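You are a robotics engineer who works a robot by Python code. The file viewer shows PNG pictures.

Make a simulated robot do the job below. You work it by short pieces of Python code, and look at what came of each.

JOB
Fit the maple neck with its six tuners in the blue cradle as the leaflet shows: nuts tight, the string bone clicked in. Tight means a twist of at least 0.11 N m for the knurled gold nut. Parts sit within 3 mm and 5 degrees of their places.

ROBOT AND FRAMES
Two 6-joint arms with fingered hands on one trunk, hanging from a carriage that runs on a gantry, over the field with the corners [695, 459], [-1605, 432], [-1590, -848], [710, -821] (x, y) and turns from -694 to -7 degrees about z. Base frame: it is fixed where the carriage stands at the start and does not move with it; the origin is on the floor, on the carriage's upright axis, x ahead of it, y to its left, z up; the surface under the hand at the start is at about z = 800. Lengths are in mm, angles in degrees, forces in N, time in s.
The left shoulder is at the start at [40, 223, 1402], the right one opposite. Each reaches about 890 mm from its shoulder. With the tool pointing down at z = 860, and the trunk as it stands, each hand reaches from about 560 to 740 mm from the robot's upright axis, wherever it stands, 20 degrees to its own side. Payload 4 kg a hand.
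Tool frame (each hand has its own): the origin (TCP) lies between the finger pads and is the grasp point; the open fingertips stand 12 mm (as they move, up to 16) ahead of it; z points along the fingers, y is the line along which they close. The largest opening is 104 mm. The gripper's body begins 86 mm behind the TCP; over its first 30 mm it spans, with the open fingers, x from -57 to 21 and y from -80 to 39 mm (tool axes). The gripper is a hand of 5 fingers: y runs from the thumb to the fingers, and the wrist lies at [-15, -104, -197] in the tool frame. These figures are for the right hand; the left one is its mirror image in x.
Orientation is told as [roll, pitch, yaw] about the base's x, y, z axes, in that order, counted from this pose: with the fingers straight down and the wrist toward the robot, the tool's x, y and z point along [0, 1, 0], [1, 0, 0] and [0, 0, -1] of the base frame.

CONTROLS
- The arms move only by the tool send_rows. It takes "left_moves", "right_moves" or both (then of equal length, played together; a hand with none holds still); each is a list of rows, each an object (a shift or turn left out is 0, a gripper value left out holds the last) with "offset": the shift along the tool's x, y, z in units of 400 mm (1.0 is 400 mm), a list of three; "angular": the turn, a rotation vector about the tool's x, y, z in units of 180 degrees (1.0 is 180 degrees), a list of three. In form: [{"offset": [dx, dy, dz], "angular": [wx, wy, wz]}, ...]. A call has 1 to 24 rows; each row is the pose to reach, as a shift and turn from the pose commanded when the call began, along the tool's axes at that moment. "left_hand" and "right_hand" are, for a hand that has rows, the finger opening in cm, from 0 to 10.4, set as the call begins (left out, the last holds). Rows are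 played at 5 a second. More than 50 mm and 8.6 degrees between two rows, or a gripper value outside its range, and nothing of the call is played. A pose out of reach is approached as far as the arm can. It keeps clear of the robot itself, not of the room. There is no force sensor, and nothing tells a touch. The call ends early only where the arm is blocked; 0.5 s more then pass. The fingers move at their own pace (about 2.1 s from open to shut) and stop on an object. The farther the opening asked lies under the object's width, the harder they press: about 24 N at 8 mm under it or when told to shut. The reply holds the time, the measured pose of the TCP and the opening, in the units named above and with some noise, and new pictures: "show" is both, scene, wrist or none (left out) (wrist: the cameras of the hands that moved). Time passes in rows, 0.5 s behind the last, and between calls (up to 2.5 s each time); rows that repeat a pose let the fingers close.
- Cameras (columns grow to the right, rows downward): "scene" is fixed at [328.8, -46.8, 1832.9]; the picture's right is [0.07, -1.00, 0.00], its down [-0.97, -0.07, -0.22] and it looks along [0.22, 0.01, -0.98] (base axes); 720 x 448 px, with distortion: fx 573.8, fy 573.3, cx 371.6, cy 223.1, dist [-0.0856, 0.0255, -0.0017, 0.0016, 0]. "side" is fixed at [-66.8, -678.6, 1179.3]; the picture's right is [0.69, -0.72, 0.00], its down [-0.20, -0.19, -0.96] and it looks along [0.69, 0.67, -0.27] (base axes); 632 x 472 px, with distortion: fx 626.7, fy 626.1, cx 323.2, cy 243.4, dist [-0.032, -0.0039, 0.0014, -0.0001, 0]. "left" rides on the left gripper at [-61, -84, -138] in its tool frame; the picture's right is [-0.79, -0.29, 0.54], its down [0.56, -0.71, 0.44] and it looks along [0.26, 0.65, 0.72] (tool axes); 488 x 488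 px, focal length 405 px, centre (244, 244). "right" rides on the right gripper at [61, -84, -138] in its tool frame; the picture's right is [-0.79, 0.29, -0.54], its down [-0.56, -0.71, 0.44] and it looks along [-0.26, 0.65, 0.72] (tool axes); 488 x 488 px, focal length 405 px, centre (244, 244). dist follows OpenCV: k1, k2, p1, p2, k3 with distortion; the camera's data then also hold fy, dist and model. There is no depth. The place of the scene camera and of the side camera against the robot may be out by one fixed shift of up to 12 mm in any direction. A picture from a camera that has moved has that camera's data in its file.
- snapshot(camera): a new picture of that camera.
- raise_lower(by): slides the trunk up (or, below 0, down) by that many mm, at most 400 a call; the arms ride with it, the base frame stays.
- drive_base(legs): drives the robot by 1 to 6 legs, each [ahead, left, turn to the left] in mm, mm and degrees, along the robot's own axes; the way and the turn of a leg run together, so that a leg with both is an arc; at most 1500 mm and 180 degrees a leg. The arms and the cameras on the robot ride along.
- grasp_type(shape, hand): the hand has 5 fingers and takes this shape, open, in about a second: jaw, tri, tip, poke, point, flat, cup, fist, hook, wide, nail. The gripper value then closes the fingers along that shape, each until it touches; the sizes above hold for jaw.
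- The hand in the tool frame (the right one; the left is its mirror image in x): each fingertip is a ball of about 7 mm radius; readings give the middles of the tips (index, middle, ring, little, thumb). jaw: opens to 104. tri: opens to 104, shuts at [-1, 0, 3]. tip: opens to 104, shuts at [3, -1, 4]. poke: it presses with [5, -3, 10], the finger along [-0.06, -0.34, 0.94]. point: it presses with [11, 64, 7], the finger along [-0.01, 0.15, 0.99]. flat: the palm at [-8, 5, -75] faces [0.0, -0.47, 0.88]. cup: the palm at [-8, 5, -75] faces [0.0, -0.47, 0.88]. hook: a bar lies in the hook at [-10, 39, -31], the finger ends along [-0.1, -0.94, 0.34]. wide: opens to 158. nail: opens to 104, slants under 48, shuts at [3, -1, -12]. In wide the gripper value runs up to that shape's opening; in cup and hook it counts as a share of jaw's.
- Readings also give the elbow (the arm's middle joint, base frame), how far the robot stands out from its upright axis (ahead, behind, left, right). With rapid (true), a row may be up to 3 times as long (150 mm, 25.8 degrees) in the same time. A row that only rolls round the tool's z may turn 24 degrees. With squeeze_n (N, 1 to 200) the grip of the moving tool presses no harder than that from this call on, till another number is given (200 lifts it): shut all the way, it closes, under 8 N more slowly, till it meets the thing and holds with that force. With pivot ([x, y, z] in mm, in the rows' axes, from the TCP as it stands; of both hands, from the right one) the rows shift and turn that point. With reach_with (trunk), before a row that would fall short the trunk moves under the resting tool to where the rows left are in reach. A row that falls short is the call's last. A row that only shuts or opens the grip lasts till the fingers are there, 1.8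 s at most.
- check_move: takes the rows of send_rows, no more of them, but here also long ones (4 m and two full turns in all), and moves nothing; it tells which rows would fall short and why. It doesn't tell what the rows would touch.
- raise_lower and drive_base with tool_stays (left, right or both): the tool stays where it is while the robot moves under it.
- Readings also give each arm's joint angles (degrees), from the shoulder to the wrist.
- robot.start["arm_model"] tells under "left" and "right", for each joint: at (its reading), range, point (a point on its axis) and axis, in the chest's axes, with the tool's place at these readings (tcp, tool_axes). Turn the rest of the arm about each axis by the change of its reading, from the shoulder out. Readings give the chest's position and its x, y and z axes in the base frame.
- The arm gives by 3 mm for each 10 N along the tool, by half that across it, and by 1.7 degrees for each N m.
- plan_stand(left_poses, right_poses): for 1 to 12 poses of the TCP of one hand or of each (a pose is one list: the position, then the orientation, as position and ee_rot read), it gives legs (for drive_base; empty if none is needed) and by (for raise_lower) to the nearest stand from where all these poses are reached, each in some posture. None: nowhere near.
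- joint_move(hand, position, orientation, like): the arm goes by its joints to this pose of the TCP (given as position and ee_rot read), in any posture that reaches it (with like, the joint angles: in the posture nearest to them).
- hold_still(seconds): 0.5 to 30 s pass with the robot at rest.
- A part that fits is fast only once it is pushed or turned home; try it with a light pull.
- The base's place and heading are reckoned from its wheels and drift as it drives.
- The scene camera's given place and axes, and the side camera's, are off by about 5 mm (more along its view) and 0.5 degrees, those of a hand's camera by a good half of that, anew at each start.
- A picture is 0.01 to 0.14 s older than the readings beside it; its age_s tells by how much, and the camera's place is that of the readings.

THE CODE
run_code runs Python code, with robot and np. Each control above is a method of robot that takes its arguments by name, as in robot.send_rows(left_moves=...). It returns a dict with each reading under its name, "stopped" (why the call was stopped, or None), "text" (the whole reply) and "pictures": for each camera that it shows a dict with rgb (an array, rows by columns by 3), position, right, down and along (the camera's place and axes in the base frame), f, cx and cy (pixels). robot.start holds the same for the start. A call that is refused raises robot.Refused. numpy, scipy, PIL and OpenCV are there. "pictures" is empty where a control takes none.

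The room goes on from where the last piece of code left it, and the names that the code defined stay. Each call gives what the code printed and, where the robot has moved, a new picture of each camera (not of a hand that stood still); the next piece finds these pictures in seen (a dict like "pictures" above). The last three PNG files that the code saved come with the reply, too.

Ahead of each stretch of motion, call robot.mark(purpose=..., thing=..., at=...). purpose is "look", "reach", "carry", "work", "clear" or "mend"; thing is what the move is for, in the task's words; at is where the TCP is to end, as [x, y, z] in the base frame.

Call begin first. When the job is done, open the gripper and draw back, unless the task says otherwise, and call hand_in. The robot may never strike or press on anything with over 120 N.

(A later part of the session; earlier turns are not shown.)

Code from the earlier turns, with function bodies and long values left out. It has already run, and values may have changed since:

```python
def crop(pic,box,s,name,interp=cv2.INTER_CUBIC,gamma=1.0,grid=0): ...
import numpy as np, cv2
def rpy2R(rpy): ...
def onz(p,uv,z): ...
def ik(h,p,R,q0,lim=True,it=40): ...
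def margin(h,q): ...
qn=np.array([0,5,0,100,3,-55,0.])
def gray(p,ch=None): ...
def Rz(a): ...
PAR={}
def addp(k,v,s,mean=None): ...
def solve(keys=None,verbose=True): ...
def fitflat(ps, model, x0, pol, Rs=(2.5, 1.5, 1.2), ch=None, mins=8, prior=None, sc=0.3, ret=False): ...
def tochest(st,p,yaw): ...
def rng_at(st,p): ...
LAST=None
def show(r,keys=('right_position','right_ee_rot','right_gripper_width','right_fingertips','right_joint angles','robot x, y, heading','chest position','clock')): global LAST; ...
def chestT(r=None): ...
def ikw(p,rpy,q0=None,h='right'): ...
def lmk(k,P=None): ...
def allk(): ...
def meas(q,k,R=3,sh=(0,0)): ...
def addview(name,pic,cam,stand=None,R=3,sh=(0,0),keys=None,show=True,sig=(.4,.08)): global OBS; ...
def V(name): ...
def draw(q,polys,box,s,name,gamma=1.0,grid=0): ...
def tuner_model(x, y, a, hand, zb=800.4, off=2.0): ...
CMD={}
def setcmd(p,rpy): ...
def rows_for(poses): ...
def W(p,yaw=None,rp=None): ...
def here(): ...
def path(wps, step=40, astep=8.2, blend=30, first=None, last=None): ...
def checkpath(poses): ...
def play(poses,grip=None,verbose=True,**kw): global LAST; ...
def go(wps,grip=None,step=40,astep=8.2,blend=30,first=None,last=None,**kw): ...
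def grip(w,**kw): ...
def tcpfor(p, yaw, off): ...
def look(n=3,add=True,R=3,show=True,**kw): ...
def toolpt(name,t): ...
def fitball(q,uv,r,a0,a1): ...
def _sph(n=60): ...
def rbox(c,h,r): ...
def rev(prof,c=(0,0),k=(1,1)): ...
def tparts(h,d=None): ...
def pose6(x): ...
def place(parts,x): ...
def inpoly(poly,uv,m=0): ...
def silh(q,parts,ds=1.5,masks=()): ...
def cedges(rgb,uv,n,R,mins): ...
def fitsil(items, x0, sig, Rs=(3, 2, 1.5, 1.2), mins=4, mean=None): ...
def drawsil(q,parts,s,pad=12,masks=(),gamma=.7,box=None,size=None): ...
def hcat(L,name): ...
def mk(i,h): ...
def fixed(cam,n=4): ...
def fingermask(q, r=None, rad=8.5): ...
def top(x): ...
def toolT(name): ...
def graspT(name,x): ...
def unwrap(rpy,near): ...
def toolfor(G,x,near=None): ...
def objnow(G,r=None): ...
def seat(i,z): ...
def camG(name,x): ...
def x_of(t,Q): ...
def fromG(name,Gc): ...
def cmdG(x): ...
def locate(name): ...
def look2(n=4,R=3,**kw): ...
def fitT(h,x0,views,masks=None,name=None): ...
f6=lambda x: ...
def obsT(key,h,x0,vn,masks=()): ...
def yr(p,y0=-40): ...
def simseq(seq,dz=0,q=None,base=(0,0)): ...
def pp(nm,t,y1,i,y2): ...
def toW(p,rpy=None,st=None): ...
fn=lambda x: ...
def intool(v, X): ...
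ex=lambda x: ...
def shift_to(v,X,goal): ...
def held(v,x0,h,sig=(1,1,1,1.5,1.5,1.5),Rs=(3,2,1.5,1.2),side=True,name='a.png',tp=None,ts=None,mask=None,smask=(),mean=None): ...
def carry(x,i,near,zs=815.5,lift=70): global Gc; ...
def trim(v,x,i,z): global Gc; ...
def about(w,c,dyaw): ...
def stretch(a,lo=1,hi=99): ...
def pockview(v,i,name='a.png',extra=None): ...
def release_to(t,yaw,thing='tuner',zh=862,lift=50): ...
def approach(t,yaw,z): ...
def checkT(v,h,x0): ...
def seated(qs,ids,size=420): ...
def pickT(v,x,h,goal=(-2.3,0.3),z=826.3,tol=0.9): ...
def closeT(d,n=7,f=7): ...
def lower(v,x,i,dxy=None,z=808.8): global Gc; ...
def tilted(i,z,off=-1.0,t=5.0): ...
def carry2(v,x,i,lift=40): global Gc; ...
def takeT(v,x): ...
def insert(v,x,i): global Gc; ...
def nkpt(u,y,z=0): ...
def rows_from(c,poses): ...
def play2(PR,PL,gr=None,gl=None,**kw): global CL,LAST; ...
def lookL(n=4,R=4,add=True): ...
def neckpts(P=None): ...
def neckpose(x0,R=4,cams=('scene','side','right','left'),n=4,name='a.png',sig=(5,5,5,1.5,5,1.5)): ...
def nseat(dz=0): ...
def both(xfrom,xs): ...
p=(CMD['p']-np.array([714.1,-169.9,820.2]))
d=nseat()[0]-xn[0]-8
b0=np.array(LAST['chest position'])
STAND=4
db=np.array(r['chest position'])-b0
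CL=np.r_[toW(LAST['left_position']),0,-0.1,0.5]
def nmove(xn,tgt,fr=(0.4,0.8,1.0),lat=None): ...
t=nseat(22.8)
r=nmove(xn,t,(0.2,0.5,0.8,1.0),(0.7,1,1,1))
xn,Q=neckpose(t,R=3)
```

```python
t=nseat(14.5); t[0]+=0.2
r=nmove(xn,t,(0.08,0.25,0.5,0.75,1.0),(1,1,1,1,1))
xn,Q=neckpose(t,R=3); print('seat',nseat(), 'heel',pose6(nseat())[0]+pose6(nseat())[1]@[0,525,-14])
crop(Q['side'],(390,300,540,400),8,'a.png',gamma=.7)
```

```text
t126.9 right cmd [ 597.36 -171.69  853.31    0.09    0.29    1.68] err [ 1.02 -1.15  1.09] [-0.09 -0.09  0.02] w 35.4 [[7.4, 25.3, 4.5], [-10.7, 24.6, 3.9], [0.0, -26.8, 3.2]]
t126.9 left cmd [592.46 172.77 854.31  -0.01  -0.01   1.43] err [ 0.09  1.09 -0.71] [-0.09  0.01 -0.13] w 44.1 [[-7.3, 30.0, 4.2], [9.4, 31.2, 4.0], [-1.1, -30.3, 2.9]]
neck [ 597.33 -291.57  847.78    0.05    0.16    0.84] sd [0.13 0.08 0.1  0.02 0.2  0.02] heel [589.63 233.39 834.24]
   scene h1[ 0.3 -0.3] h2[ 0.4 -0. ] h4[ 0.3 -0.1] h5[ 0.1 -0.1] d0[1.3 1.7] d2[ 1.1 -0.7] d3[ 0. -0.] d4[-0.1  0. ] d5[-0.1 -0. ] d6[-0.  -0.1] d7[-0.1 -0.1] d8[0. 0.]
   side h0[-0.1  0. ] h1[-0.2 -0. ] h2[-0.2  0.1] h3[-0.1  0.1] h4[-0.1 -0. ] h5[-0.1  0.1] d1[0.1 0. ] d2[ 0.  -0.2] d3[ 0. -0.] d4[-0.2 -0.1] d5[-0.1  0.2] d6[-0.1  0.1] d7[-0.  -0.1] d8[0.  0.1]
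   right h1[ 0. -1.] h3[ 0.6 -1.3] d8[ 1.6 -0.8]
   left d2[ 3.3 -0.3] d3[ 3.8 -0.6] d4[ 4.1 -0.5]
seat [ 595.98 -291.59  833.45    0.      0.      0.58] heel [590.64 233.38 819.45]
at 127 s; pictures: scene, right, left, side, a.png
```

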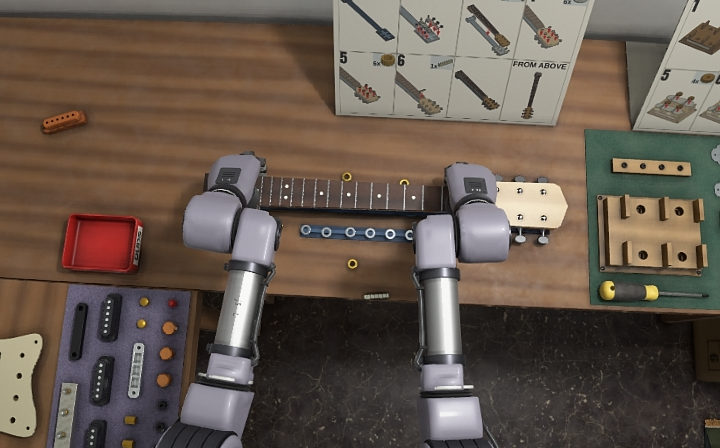

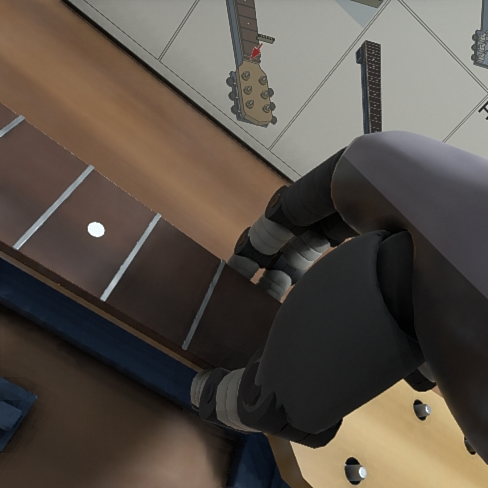

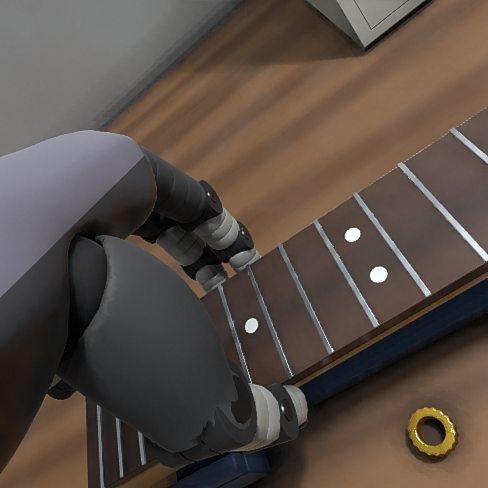

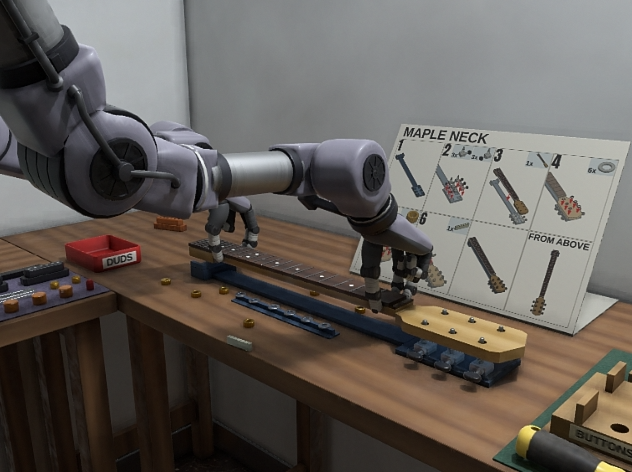

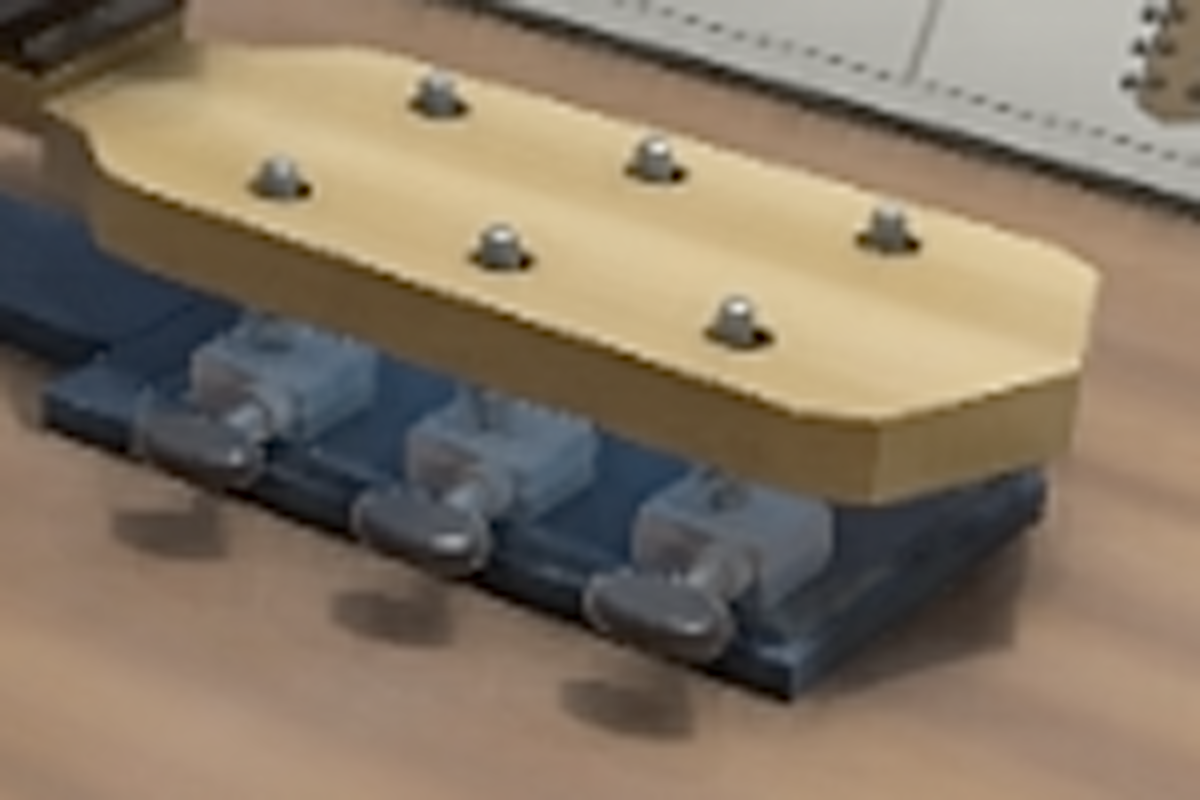

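```python
t=nseat(-0.8); xn2=xn.copy(); xn2[0]-=0.6; xn2[5]=0.78; xn2[4]=0
r=nmove(xn2,t,(0.12,0.32,0.55,0.75,0.9,1.0),(0.6,1,1,1,1,1))
xn,Q=neckpose(nseat(),R=3); print('seat',nseat(), 'heel',pose6(nseat())[0]+pose6(nseat())[1]@[0,525,-14])
crop(Q['side'],(385,300,545,400),8,'a.png',gamma=.7); crop(Q['side'],(180,225,290,295),9,'b.png',gamma=.6)
```

```text
t128.6 right cmd [ 597.02 -171.72  838.08    0.04    0.29    1.48] err [ 1.36 -1.22  2.72] [-0.04 -0.19  0.02] w 35.4 [[7.4, 25.3, 4.5], [-10.7, 24.6, 3.9], [0.1, -28.1, 2.3]]
t128.6 left cmd [593.31 172.76 838.8   -0.06  -0.01   1.23] err [1.44 0.6  0.6 ] [-0.04 -0.09  0.07] w 43.7 [[-7.3, 30.0, 4.2], [9.6, 29.9, 4.6], [0.3, -31.7, 2.8]]
neck [ 596.94 -291.48  834.17    0.02   -0.66    0.45] sd [0.41 0.11 0.38 0.06 1.04 0.06] heel [592.94 233.5  820.33]
   scene d0[1.9 2.5] d3[-0.1 -0. ] d4[ 0.1 -0.1] d5[ 0.1 -0.1] d6[-0.1 -0.1] d7[-0.1  0. ] d8[-0.  -0.1]
   side d1[0.1 0.1] d2[-0.1 -0. ] d3[-0.2 -0. ] d4[-0.1 -0. ] d5[-0.1 -0.2] d6[ 0. -0.] d7[-0.   0.1] d8[-0.1  0.1]
   right d8[4.1 1.2]
   left d2[ 2.2 -1.8] d3[ 2.5 -2. ] d4[ 2.6 -2.4]
seat [ 595.98 -291.59  833.45    0.      0.      0.58] heel [590.64 233.38 819.45]
at 129 s; pictures: scene, right, left, side, a.png, b.png
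```

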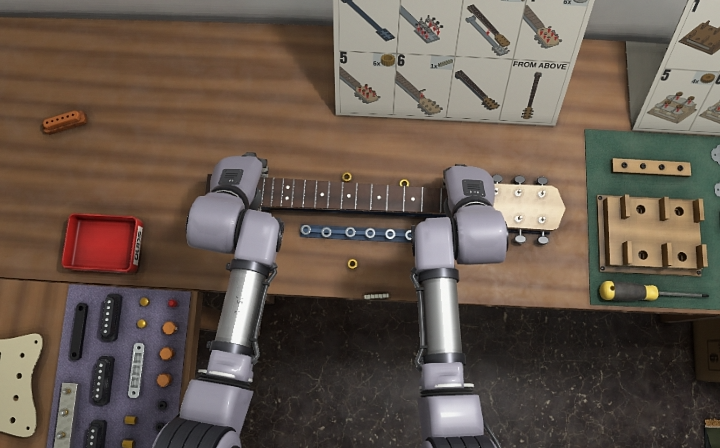

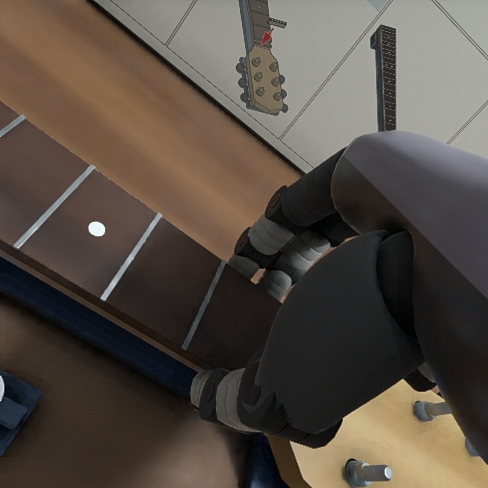

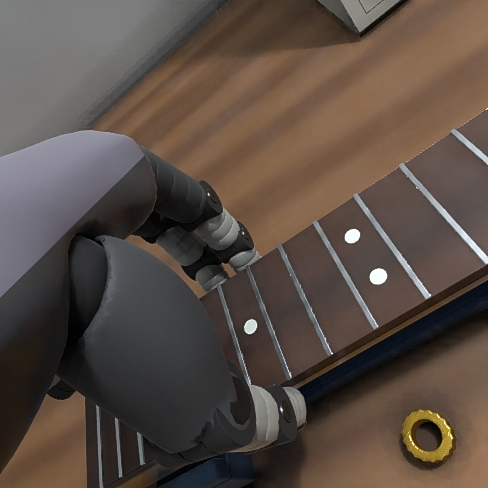

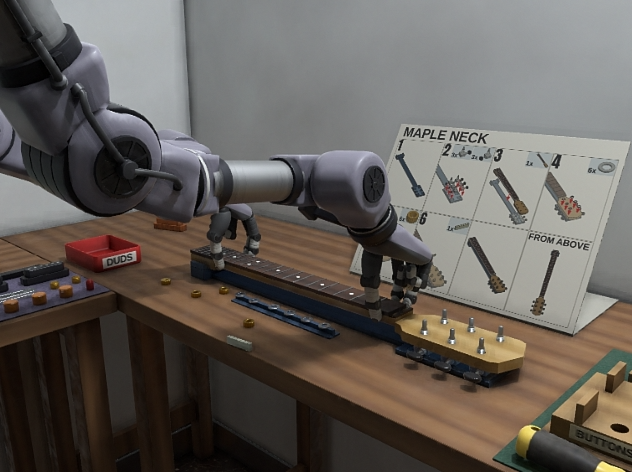

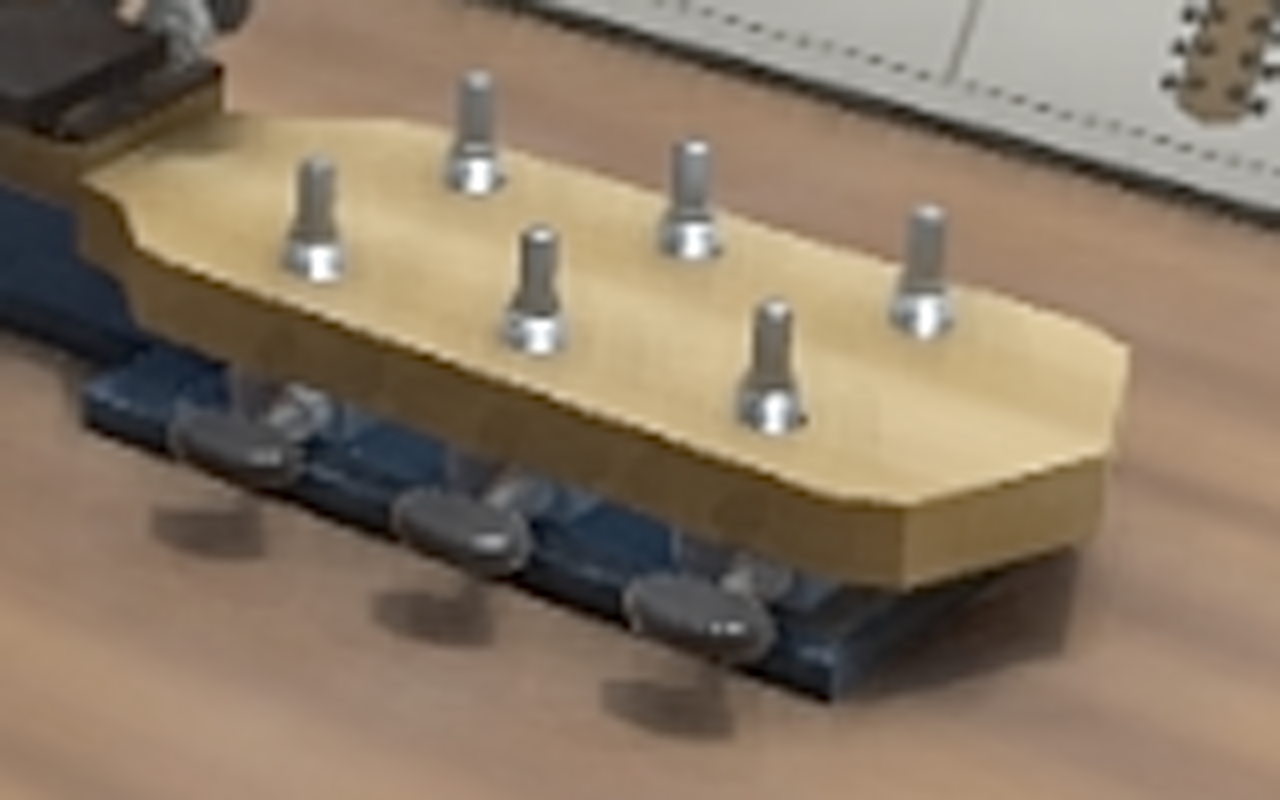

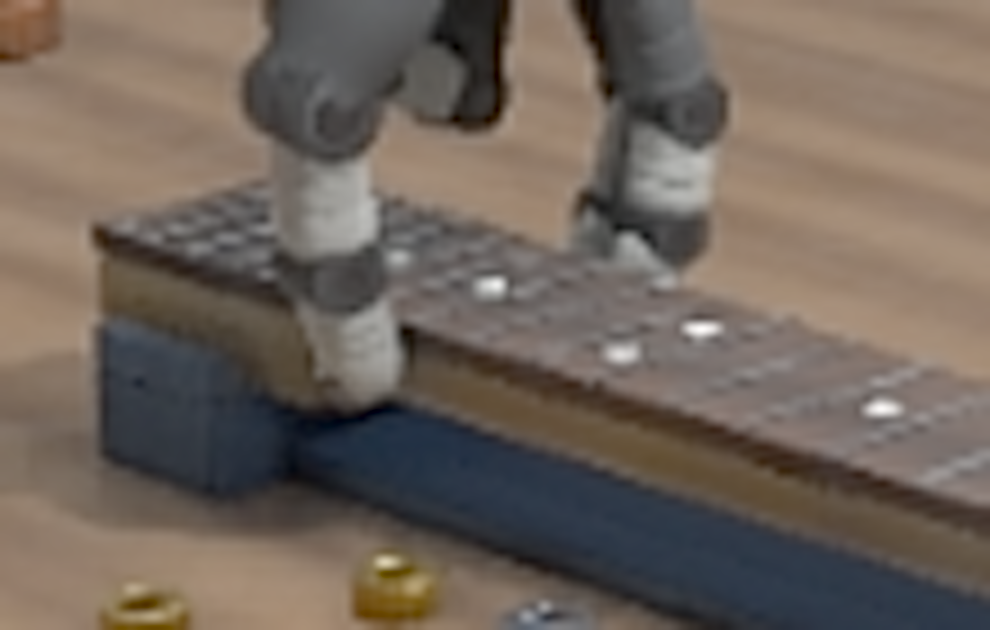

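```python
R1=here()+[-0.7,0,0,0,0,0]; L1=CL+[-1.7,0,0,0,0,0]
r=play2([R1,R1+[0,0,-1.6,0,0,0]],[L1,L1+[0,0,-1.6,0,0,0]])
xn,Q=neckpose(nseat(),R=3,sig=(5,5,5,1.5,0.3,1.5)); print('seat',nseat(), 'heel',pose6(nseat())[0]+pose6(nseat())[1]@[0,525,-14])
```

```text
t129.4 right cmd [ 596.32 -171.72  836.48    0.04    0.29    1.48] err [ 1.56 -1.42  4.12] [ 0.06 -0.19  0.22] w 34.9 [[7.4, 25.3, 4.5], [-10.7, 24.6, 3.9], [1.5, -27.0, 3.6]]
t129.4 left cmd [591.61 172.76 837.2   -0.06  -0.01   1.23] err [0.94 0.8  1.8 ] [-0.04  0.01  0.27] w 43.7 [[-7.3, 30.0, 4.2], [9.6, 29.9, 4.6], [0.3, -31.7, 2.8]]
neck [ 597.07 -291.37  833.79    0.08    0.1     0.68] sd [0.36 0.11 0.28 0.05 0.29 0.06] heel [590.8  233.61 820.57]
   scene d0[1.5 4.1] d2[ 3.5 -0.6] d3[ 0. -0.] d4[-0.1 -0.1] d5[-0.1 -0.1] d6[-0.1 -0. ] d7[ 0.  -0.1] d8[0.1 0.1]
   side h2[0.2 0.2] d1[-0.1  0.4] d2[-0.2  0.2] d3[ 0. -0.] d4[-0.2  0. ] d5[-0.1 -0.2] d6[-0. -0.] d7[-0.1 -0.1] d8[-0.2 -0. ]
   right 
   left d2[ 2.  -3.2] d3[ 1.8 -3.2] d4[ 1.9 -3.5]
seat [ 595.98 -291.59  833.45    0.      0.      0.58] heel [590.64 233.38 819.45]
at 129 s; pictures: scene, side
```

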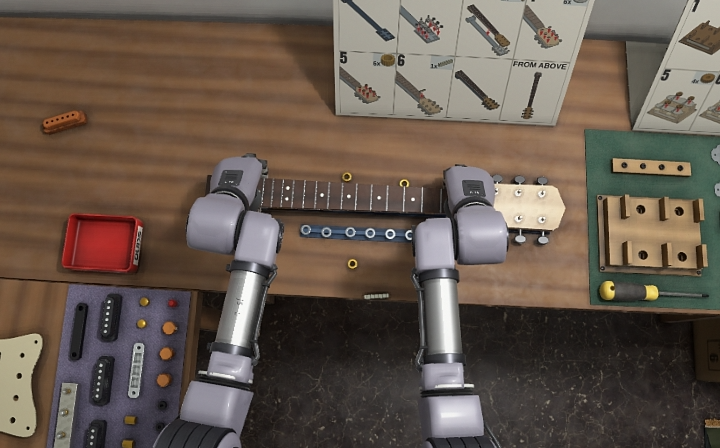

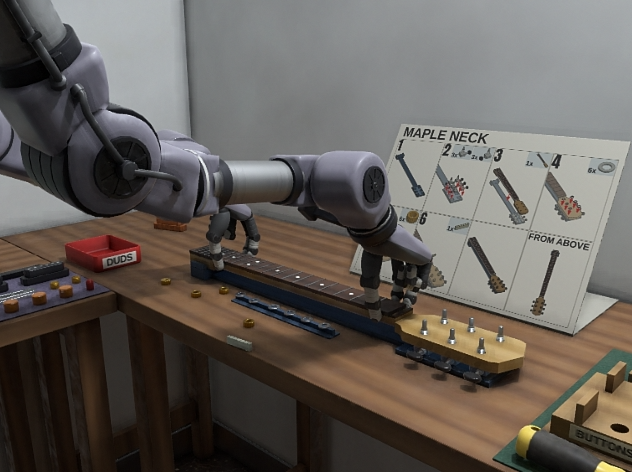

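```python
robot.mark(purpose='clear',thing='neck',at=[600,-150,895])
r=play2([here()+[0,0,2,0,0,0]]*3,[CL+[0,0,1,0,0,0]]*3,6.0,7.0)
keep=dict(CMD); PR=path([W(CMD['p']+[0,0,45],0.6,(0,0)),W([600,-172,895],0.6,(0,0))],blend=15,step=30,first=8)
setcmd(CL[:3],CL[3:]); PL=path([W(CMD['p']+[0,0,55],0.6,(0,0)),W([560,300,1010],0.6,(0,0))],blend=25,step=45,first=8); CMD.update(keep)
PR=list(PR)+[PR[-1]]*(len(PL)-len(PR))
c=robot.check_move(right_moves=rows_from(here(),PR),left_moves=rows_from(CL,PL)); print(c['text'])
```

```text
t131.2 right cmd [ 596.32 -171.72  838.48    0.04    0.29    1.48] err [0.76 0.68 0.32] [-0.04  0.01  0.12] w 59.8 [[9.3, 36.9, 4.2], [-9.6, 37.1, 4.2], [-0.2, -37.5, 2.9]]
t131.2 left cmd [591.61 172.76 838.2   -0.06  -0.01   1.23] err [-0.06  1.   -0.3 ] [-0.04 -0.09  0.27] w 70.2 [[-8.8, 42.0, 4.1], [10.3, 41.5, 2.8], [0.5, -43.8, 3.4]]
every row is in reach
left fingertips at the last pose, as now bent (base frame): [[601.0, 293.0, 1006.0], [601.0, 312.0, 1006.0], [552.0, 327.0, 1066.0], [549.0, 343.0, 1072.0], [515.0, 301.0, 1007.0]]
right fingertips at the last pose, as now bent (base frame): [[637.0, -162.0, 892.0], [637.0, -181.0, 892.0], [594.0, -198.0, 952.0], [591.0, -214.0, 958.0], [562.0, -172.0, 893.0]]
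at 131 s; pictures: scene, right, left, side
```

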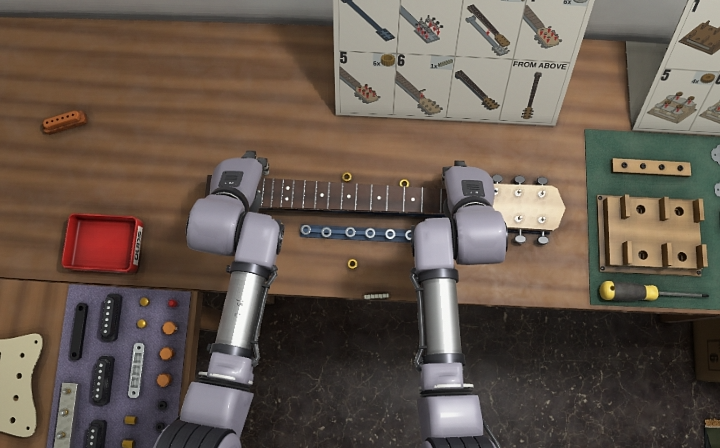

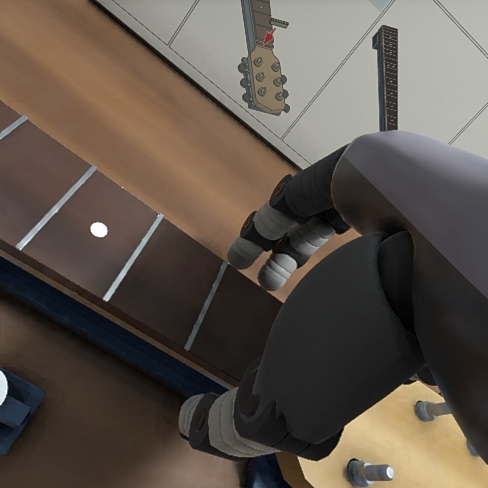

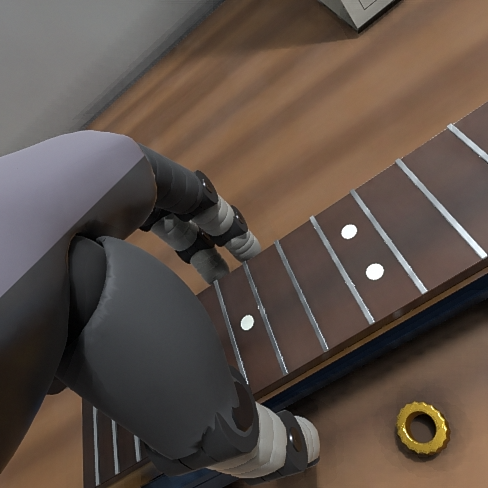

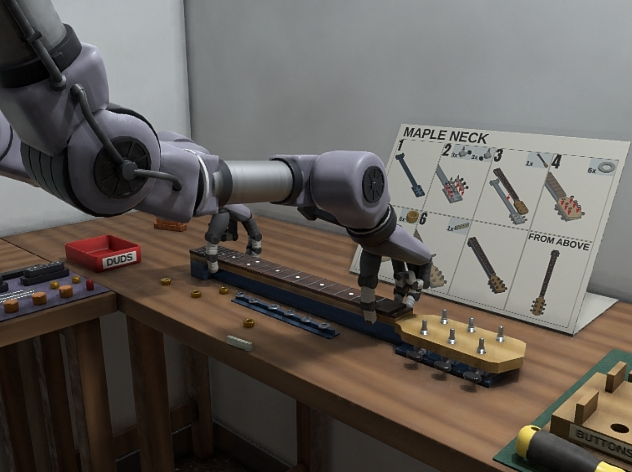

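```python
r=play2(PR,PL)
xn,Q=neckpose(nseat(),R=3,cams=('scene','side'),sig=(5,5,5,1.5,0.3,1.5))
def ps(poses):
    r=robot.plan_stand(right_poses=[[float(u) for u in p] for p in poses]); return r['text']
posts=[seat(i,0)[:2] for i in range(6)]
Wp=[[534,86,815,0,0,25],[534,86,860,0,0,25],[536,-102,815,0,0,10],[536,-102,865,0,0,10]]
Pp=[[*posts[2],845,0,0,0],[*posts[2],880,0,0,0],[*posts[5],845,0,0,0],[*posts[0],845,0,0,0]]
print(ps(Wp+Pp))
Np=[[538,137,811,0,0,60],[495,158,811,0,0,70],[494,248,811,0,0,80],[494,248,860,0,0,80]]
print(ps(Wp+Pp+Np[:2])); print(ps(Wp+Pp+Np))
print(LAST['chest position'])
a=crop(V('v40'),(150,0,290,200),5,None,gamma=.7,grid=10); b=crop(V('v41'),(10,0,110,130),7.7,None,gamma=.7,grid=10); hcat([a,b],'a.png')
```

```text
t133.6 right cmd [ 600.  -172.   895.     0.     0.     0.6] err [1.38 0.75 2.  ] [0.  0.  0.4] w 59.7 [[9.3, 36.9, 4.2], [-9.6, 37.1, 4.2], [-0.2, -37.5, 2.9]]
t133.6 left cmd [ 560.   300.  1010.     0.     0.     0.6] err [ 0.9  -2.53 -1.6 ] [0.1 0.1 0.3] w 70.2 [[-8.8, 42.0, 4.1], [10.3, 41.5, 2.8], [0.5, -43.8, 3.4]]
neck [ 597.07 -291.34  833.75    0.1     0.06    0.68] sd [0.33 0.09 0.25 0.04 0.28 0.05] heel [590.86 233.65 820.66]
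   scene d0[ 0.1 -0.1] d1[0.  0.1] d2[0.1 0. ] d3[ 0. -0.] d4[-0.1 -0.1] d5[-0.  -0.1] d6[-0.1 -0. ] d7[ 0.  -0.1] d8[-0.   0.1]
   side h2[0.3 0.1] d0[-0.   0.1] d1[ 0.4 -0.3] d2[-0.1  0.2] d3[0. 0.] d4[-0.   0.1] d5[-0.1 -0.1] d6[-0.  0.] d7[-0.  -0.1] d8[-0.2 -0.1]
legs: [[75.0, 75.0, 0.0], [0.0, 0.0, 30.0]]
by: 0.0
legs: [[75.0, 75.0, 0.0], [0.0, 0.0, 30.0]]
by: 0.0
legs: [[75.0, 75.0, 0.0], [0.0, 0.0, 30.0]]
by: 0.0
[-12.5, -1.8, 1400.8]
at 134 s; pictures: scene, right, left, side, a.png
```

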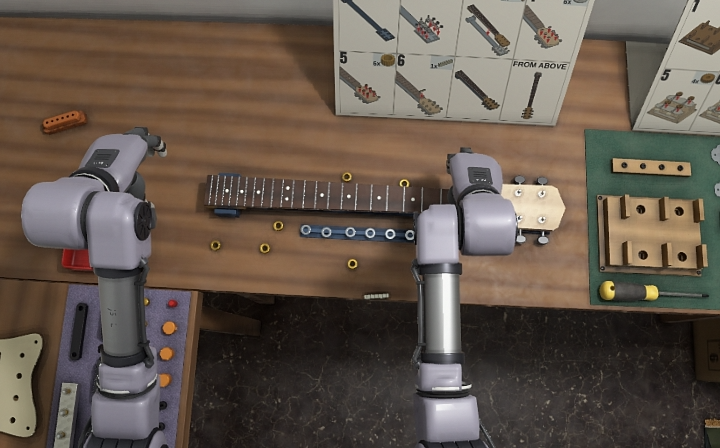

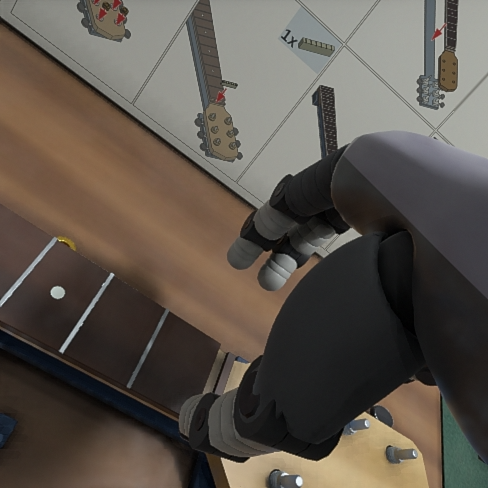

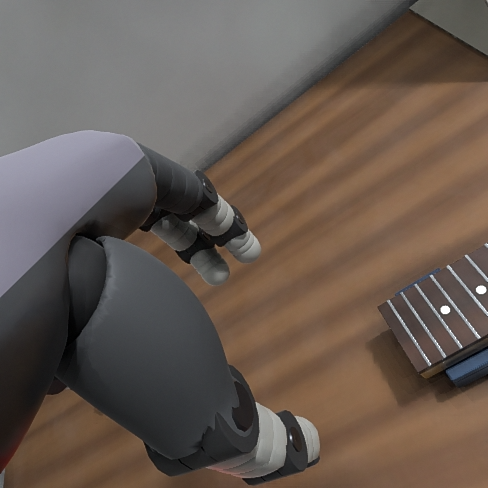

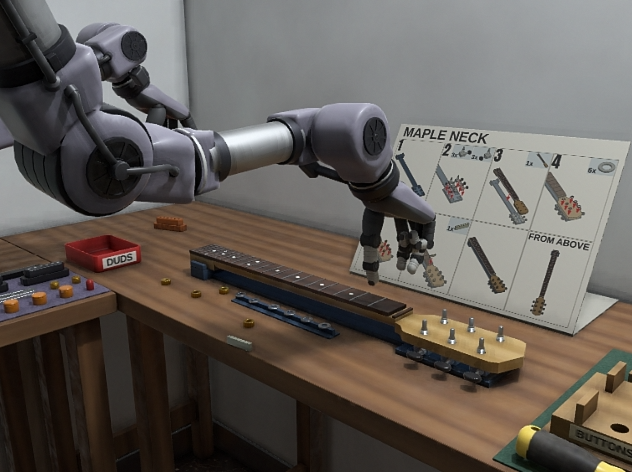

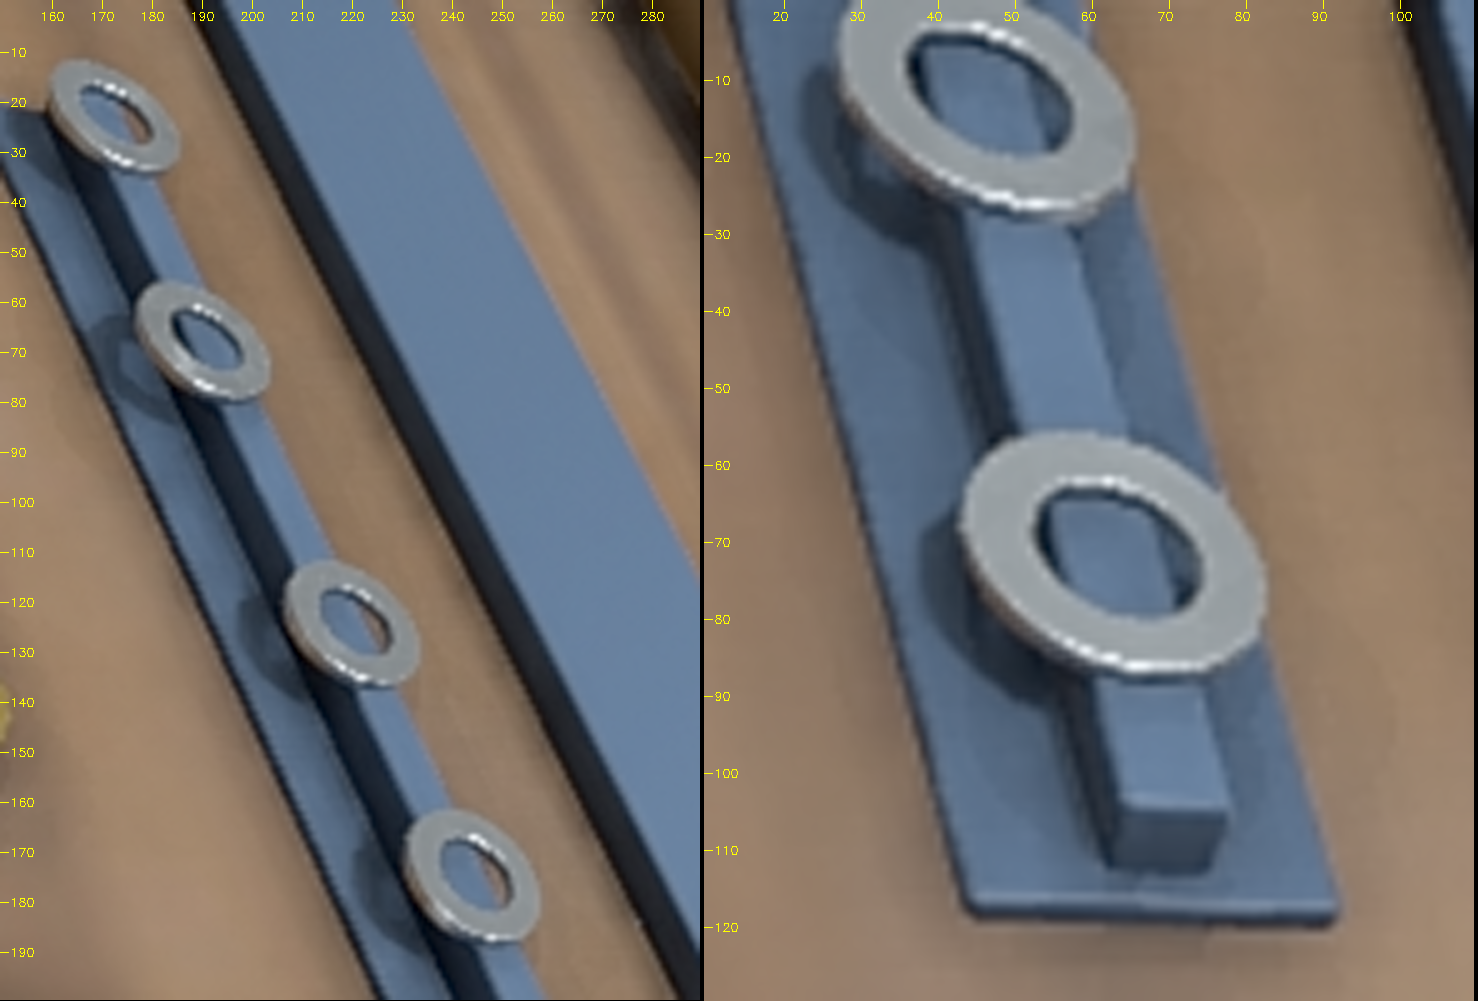

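```python
def rng_at(st,p,starts=(0,45,90,-45,120)):
    pc,_=tochest(st,p,0)
    for y0 in starts:
        q,ok=ik('right',pc,rpy2R([0,0,y0]),qn,it=25)
        if ok and abs(q[4])<120:
            out=[]
            for sg in(-1,1):
                qq=q.copy(); y=y0
                while abs(y-y0)<300:
                    q2,ok=ik('right',pc,rpy2R([0,0,y+sg*10]),qq,it=15)
                    if not ok or np.abs(q2-qq).max()>35 or q2[3]<25 or q2[1]<-8 or margin('right',q2)<5: break
                    qq=q2; y+=sg*10
                out.append(y+st[2])
            if out[1]>out[0]: return out
    return None
pts={'p0':(620,-249,845),'p2':(620,-333,845),'p5':(572,-334,845),'w0':(536,-102,815),'w5':(534,86,815),'n0':(633,-87,811),'n1':(639,20,811),'n3':(538,137,811),'n4':(495,158,811),'n5':(494,248,811),'bone':(421,-49,812),'slot':(595,-190,850)}
for st in [(62,75,30,1402),(150,75,30,1402),(200,120,20,1402),(200,60,35,1402),(160,0,45,1402),(220,0,55,1402),(240,160,20,1402)]:
    print(st,' '.join('%s%s'%(k,str(rng_at(st,p)).replace(' ','')) for k,p in pts.items()))
```

```text
(62, 75, 30, 1402) p0[-120,160] p2[30,100] p5[40,170] w0[-110,150] w5[30,150] n0[-140,160] n1[-110,140] n3[55,185] n4[75,165] n5None bone[0,150] slot[-100,150]
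(150, 75, 30, 1402) p0[-110,40] p2[60,180] p5[55,285] w0[-100,160] w5[65,145] n0[-110,150] n1[-10,150] n3[75,155] n4None n5None bone[30,150] slot[-100,160]
(200, 120, 20, 1402) p0[-110,150] p2[40,160] p5[60,180] w0[-40,150] w5[65,135] n0[-120,140] n1[10,140] n3None n4None n5None bone[20,150] slot[-100,150]
(200, 60, 35, 1402) p0[85,195] p2[80,290] p5[115,205] w0[-35,165] w5[80,150] n0[-105,165] n1[5,155] n3[105,135] n4None n5None bone[50,160] slot[-95,35]
(160, 0, 45, 1402) p0[105,215] p2[115,215] p5[155,225] w0[-95,175] w5[70,160] n0[-95,175] n1[-95,165] n3[80,160] n4[125,145] n5None bone[60,170] slot[95,195]
(220, 0, 55, 1402) p0None p2None p5None w0[100,200] w5[80,170] n0[-85,195] n1[-85,185] n3[90,170] n4[125,155] n5None bone[90,190] slot[175,235]
(240, 160, 20, 1402) p0[20,160] p2[50,170] p5[55,275] w0[-120,150] w5[65,135] n0[-120,150] n1[0,140] n3None n4None n5None bone[10,150] slot[-110,50]
at 134 s; pictures: none, as the robot has not moved
```

```python
def robcheck(st,seq):
    c,A=chestT(); hd=np.degrees(np.arctan2(A[1,0],A[0,0])); out=[]
    for w in seq:
        pc,y=tochest(st,w[:3],w[5]); out.append(np.r_[toW(A@pc+c),w[3],w[4],y+hd])
    t=robot.check_move(right_moves=rows_for(out))['text']
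    return ' '.join(l for l in t.split('\n') if 'fingertips' not in l)[:420]
def P6(p,yaw): return [p[0],p[1],p[2],0,0,yaw]
pts={'p0':(620,-249,845),'p2':(620,-333,845),'p2h':(620,-333,880),'p5':(572,-334,845),'p5h':(572,-334,880),'w0':(536,-102,815),'w5':(534,86,815),'w5h':(534,86,860),'n3':(538,137,811),'n4':(495,158,811),'n5':(494,248,811),'n5h':(494,248,865)}
for st in [(170,320,0,1402),(150,280,8,1402),(120,240,12,1402),(110,200,18,1402),(130,280,12,1402)]:
    print(st,' '.join('%s%s'%(k,str(rng_at(st,p)).replace(' ','')) for k,p in pts.items()))
    print('   ',robcheck(st,[P6((536,-102,865),20),P6((534,86,860),25),P6((534,86,815),25),P6((538,137,860),55),P6((538,137,811),55),P6((495,158,860),65),P6((495,158,811),65),P6((494,248,860),85),P6((494,248,811),85)]))
```

```text
(170, 320, 0, 1402) p0[-130,50] p2[-100,10] p2h[-120,20] p5[-130,20] p5h[-140,30] w0[-150,130] w5[0,120] w5h[0,100] n3[35,115] n4[45,115] n5None n5hNone
    right hand would fall short: row 8, 9 (row 8: the arm would meet the robot's body; short by 45.0 mm and 9.0 degrees; another posture of the arm reaches the last pose; with reach_with the robot looks for a place from which the rows are in reach)
(150, 280, 8, 1402) p0[-142,68] p2[-122,28] p2h[-132,38] p5[-142,38] p5h[-162,48] w0[-132,138] w5[8,128] w5h[8,118] n3[33,123] n4[53,123] n5None n5hNone
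    right hand would fall short: row 8, 9 (row 8: the arm would meet the robot's body; short by 42.0 mm and 9.0 degrees; another posture of the arm reaches the last pose; with reach_with the robot looks for a place from which the rows are in reach)
(120, 240, 12, 1402) p0[-148,72] p2[-128,32] p2h[-138,52] p5[-148,52] p5h[-168,62] w0[-128,132] w5[12,132] w5h[12,122] n3[37,137] n4[57,127] n5None n5hNone
    right hand would fall short: row 8, 9 (row 8: the arm would meet the robot's body; short by 53.0 mm and 11.0 degrees; another posture of the arm reaches the last pose; with reach_with the robot looks for a place from which the rows are in reach)
(110, 200, 18, 1402) p0[-162,98] p2[-142,58] p2h[-152,68] p5[18,78] p5h[23,93] w0[-122,148] w5[18,138] w5h[18,128] n3[43,143] n4[63,133] n5None n5hNone
    right hand would fall short: row 8, 9 (row 8: the arm would meet the robot's body; short by 59.0 mm and 12.0 degrees; another posture of the arm reaches the last pose; with reach_with the robot looks for a place from which the rows are in reach)
(130, 280, 12, 1402) p0[-138,62] p2[-118,22] p2h[-128,32] p5[-138,32] p5h[2,52] w0[-128,142] w5[-8,132] w5h[-8,122] n3[12,132] n4[37,127] n5None n5hNone
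    right hand would fall short: row 8 (row 8: the arm would meet the robot's body; short by 10.0 mm and 2.0 degrees; another posture of the arm reaches the last pose; with reach_with the robot looks for a place from which the rows are in reach)
at 134 s; pictures: scene, side
```

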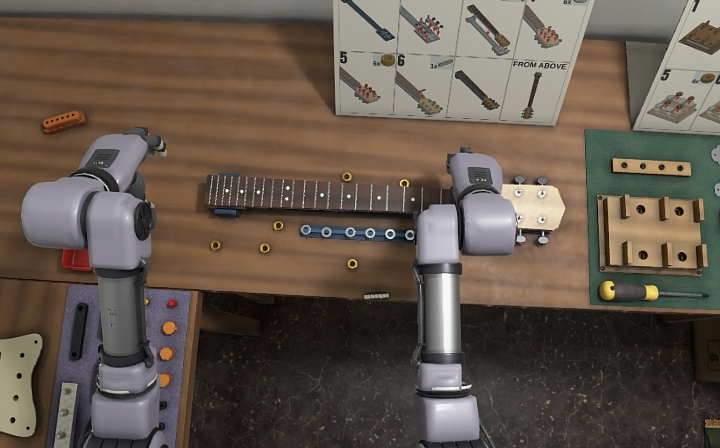

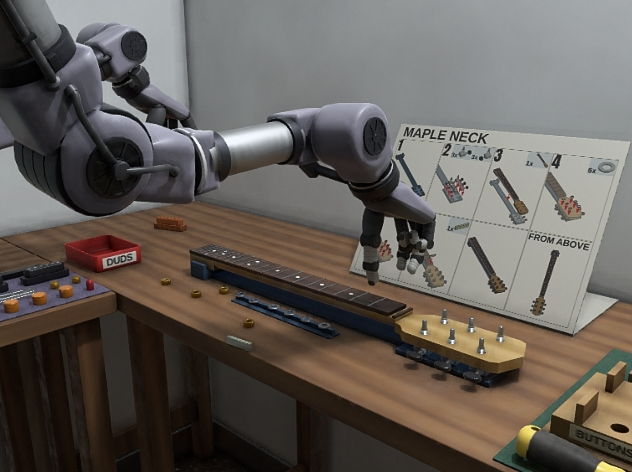

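```python
print('room corner',onz(V('0side'),[(190,200),(0,236),(100,217)],800))
for st in [(120,300,13,1402),(105,290,16,1402),(130,310,12,1402)]:
    print(st,' '.join('%s%s'%(k,str(rng_at(st,pts[k])).replace(' ','')) for k in('p0','p2','p2h','p5','p5h','w5')))
    print('   ',robcheck(st,[P6((536,-102,865),10),P6((534,86,860),15),P6((534,86,815),15),P6((538,137,860),55),P6((538,137,811),55),P6((495,158,860),65),P6((495,158,811),65),P6((494,248,850),95),P6((494,248,811),95),P6((494,248,850),95),P6((572,-250,875),40),P6((572,-250,843),40),P6((572,-250,843),-60),P6((572,-250,843),-120)]))
    print('   ',robcheck(st,[P6((536,-102,865),5),P6((536,-102,815),5),P6((536,-102,875),5),P6((620,-333,875),5),P6((620,-333,843),5),P6((620,-333,875),5),P6((536,-66,870),5),P6((572,-334,875),5),P6((572,-334,843),5)]))
```

```text
room corner [[943.11 817.89 800.  ]
 [413.96 809.14 800.  ]
 [663.07 812.97 800.  ]]
(120, 300, 13, 1402) p0[-137,43] p2[-107,13] p2h[-117,23] p5[-127,23] p5h[3,33] w5[-37,133]
    every row is in reach
    every row is in reach
(105, 290, 16, 1402) p0[-134,46] p2[-104,16] p2h[-124,26] p5[-4,26] p5h[-139,-9] w5[-44,136]
    every row is in reach
    every row is in reach
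(130, 310, 12, 1402) p0[-138,42] p2[-108,12] p2h[-118,22] p5[-128,22] p5h[2,32] w5[-38,132]
    every row is in reach
    every row is in reach
at 134 s; pictures: scene, side
```

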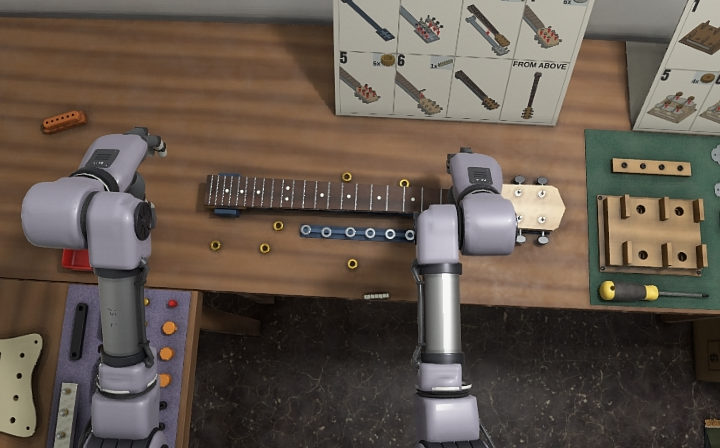

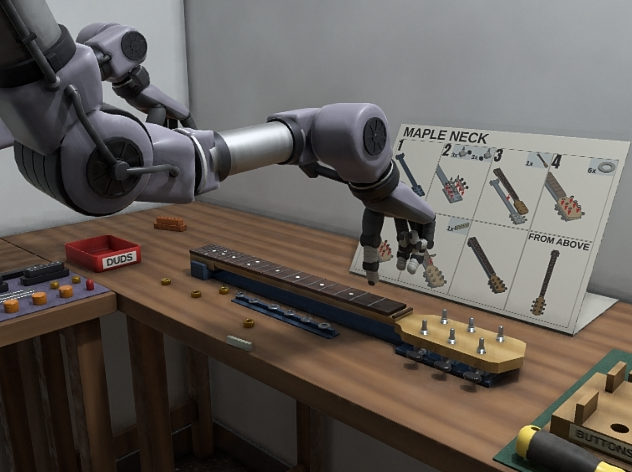

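```python
def simst(st,seq):
    cur=np.array(seq[0],float); pc,y=tochest(st,cur[:3],cur[5]); q,ok=ik('right',pc,rpy2R([0,0,y]),qn); out=[]
    for w in seq[1:]:
        w=np.array(w,float); n=int(max(np.linalg.norm(w[:3]-cur[:3])/25,abs(w[5]-cur[5])/6))+1; mj=0; okk=True; j2=0; j4=999
        for k in range(1,n+1):
            u=cur+(w-cur)*k/n; pc,y=tochest(st,u[:3],u[5]); q2,ok=ik('right',pc,rpy2R([0,0,y]),q); okk&=bool(ok); mj=max(mj,np.abs(q2-q).max()); q=q2; j2=max(j2,q[1]); j4=min(j4,q[3])
        out.append('%s%d/%d/%d'%('' if okk else 'X',mj,j2,j4)); cur=w
    return ' '.join(out)
for st in [(120,300,13,1402),(100,310,10,1402),(120,330,8,1402),(140,345,5,1402),(150,250,5,1402)]:
  for yw in (5,-20):
    s=[P6((536,-102,865),5)]
    for i in (2,5,3): s+=[P6((*posts[i],872),yw),P6((*posts[i],843),yw),P6((536,-102,865),5)]
    print(st,yw,simst(st,s))
  print('   ',robcheck(st,[P6((536,-102,865),10),P6((494,248,850),95),P6((494,248,811),95)])[:100])
```

```text
(120, 300, 13, 1402) 5 12/60/55 5/56/45 13/56/58 17/66/66 4/62/58 14/60/68 11/63/86 7/59/81 10/56/85
(120, 300, 13, 1402) -20 5/56/67 4/52/59 7/52/67 6/60/74 6/57/68 5/54/73 5/56/87 5/53/82 4/50/86
    every row is in reach
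(100, 310, 10, 1402) 5 14/54/41 X21/49/9 X133/99/2 X32/59/2 X4/59/2 X39/57/2 X9/58/50 X5/53/40 X10/57/50
(100, 310, 10, 1402) -20 7/50/58 4/47/49 9/47/58 4/54/69 4/52/62 6/50/68 4/50/84 3/48/78 4/45/82
    every row is in reach
(120, 330, 8, 1402) 5 18/54/34 X21/48/12 X107/85/2 X0/84/3 X1/85/3 X0/85/3 X0/84/3 X1/85/3 X0/85/3
(120, 330, 8, 1402) -20 8/51/56 5/47/46 10/48/57 5/55/67 4/52/60 6/51/66 4/51/83 3/48/77 4/46/81
    every row is in reach
(140, 345, 5, 1402) 5 28/53/21 X1/47/22 17/50/37 10/57/50 8/53/36 16/54/53 7/56/78 3/53/72 8/51/78
(140, 345, 5, 1402) -20 8/50/54 5/46/44 11/47/55 5/54/65 4/51/58 7/50/65 3/50/82 3/47/77 4/46/81
    every row is in reach
(150, 250, 5, 1402) 5 7/50/73 3/48/66 8/46/74 7/57/82 3/54/76 8/51/81 5/50/95 3/47/90 5/43/94
(150, 250, 5, 1402) -20 4/45/78 3/43/72 5/41/78 4/50/85 3/48/80 4/45/84 5/42/96 2/39/91 4/36/94
    right hand would fall short: row 2, 3 (row 2: the arm would meet the robot's body; short by 85.0 mm
at 134 s; pictures: scene, side
```

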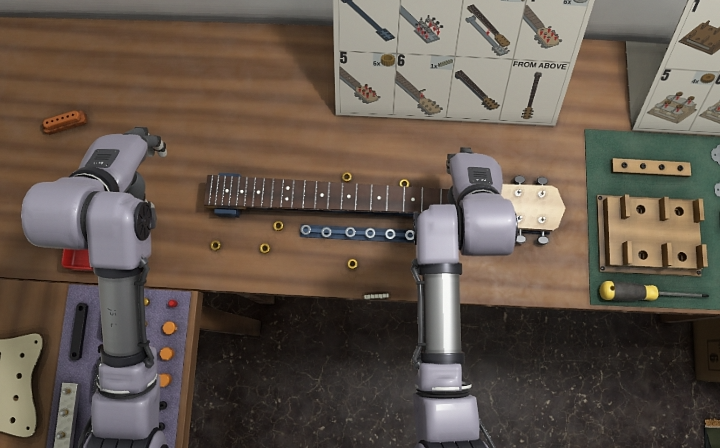

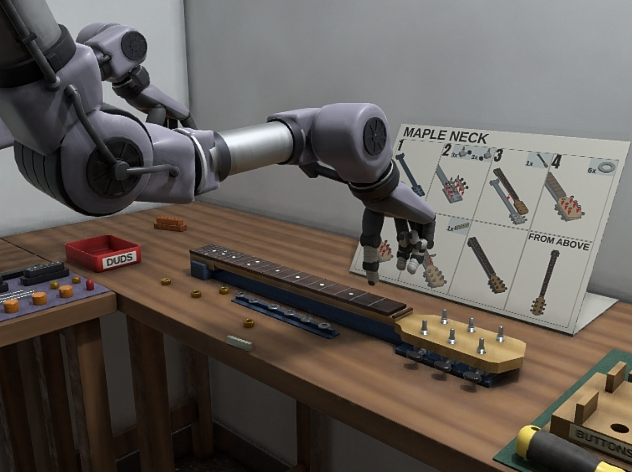

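```python
keep=dict(CMD); setcmd(CL[:3],CL[3:]); PL=path([W([600,195,1010],0.6,(0,0))],step=45); CMD.update(keep)
c=robot.check_move(left_moves=rows_from(CL,PL)); print(c['text'][:200])
assert 'every row' in c['text']
robot.mark(purpose='reach',thing='washer',at=[536,-102,815])
r=robot.send_rows(left_moves=rows_from(CL,PL)); LAST=r; CL=PL[-1]; print(r['left_position'],r['stands out'])
def drive_to(x,y,hd,stays='right'):
    global STAND,LAST
    c,A=chestT(); h0=np.degrees(np.arctan2(A[1,0],A[0,0])); d=Rz(-h0)@np.array([x-c[0],y-c[1],0]); dh=hd-h0
    # a leg with way and turn is an arc
    a=np.radians(dh); k=1 if abs(a)<1e-3 else (a/2)/np.sin(a/2); d=k*(Rz(-dh/2)@d)
    e0=np.array(LAST['right_position']); r=robot.drive_base(legs=[[float(d[0]),float(d[1]),float(dh)]],**({'tool_stays':stays} if stays else {}))
    old=PAR['stand%d'%STAND]; STAND+=1; addp('stand%d'%STAND,old,[2,2,.2]); show(r,('right_position','right_ee_rot','right_joint angles','left_position','chest position','robot x, y, heading','stands out','clock'))
    return r
r=drive_to(120,305,12)
```

```text
every row is in reach
left fingertips at the last pose, as now bent (base frame): [[642.0, 188.0, 1006.0], [641.0, 207.0, 1006.0], [592.0, 222.0, 1066.0], [589.0, 238.0, 1072.0], [555.0, 196.0, 1007.0
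[598.6, 194.8, 1011.2] [683.0, 94.0, 289.0, 289.0]
stopped: None | position [604.2, -175.2, 895.5] | ee_rot [0.1, -0.3, 0.9] | joint angles [-28.5, 56.2, 0.0, 96.6, 33.1, -31.0, 31.4] | left_position [681.0, 620.5, 1012.0] | chest position [122.4, 303.0, 1402.1] | robot x, y, heading [123.6, 304.2, 12.1] | stands out [683.0, 95.0, 289.0, 632.0] | clock 142.4
at 142 s; pictures: scene, right, left, side
```

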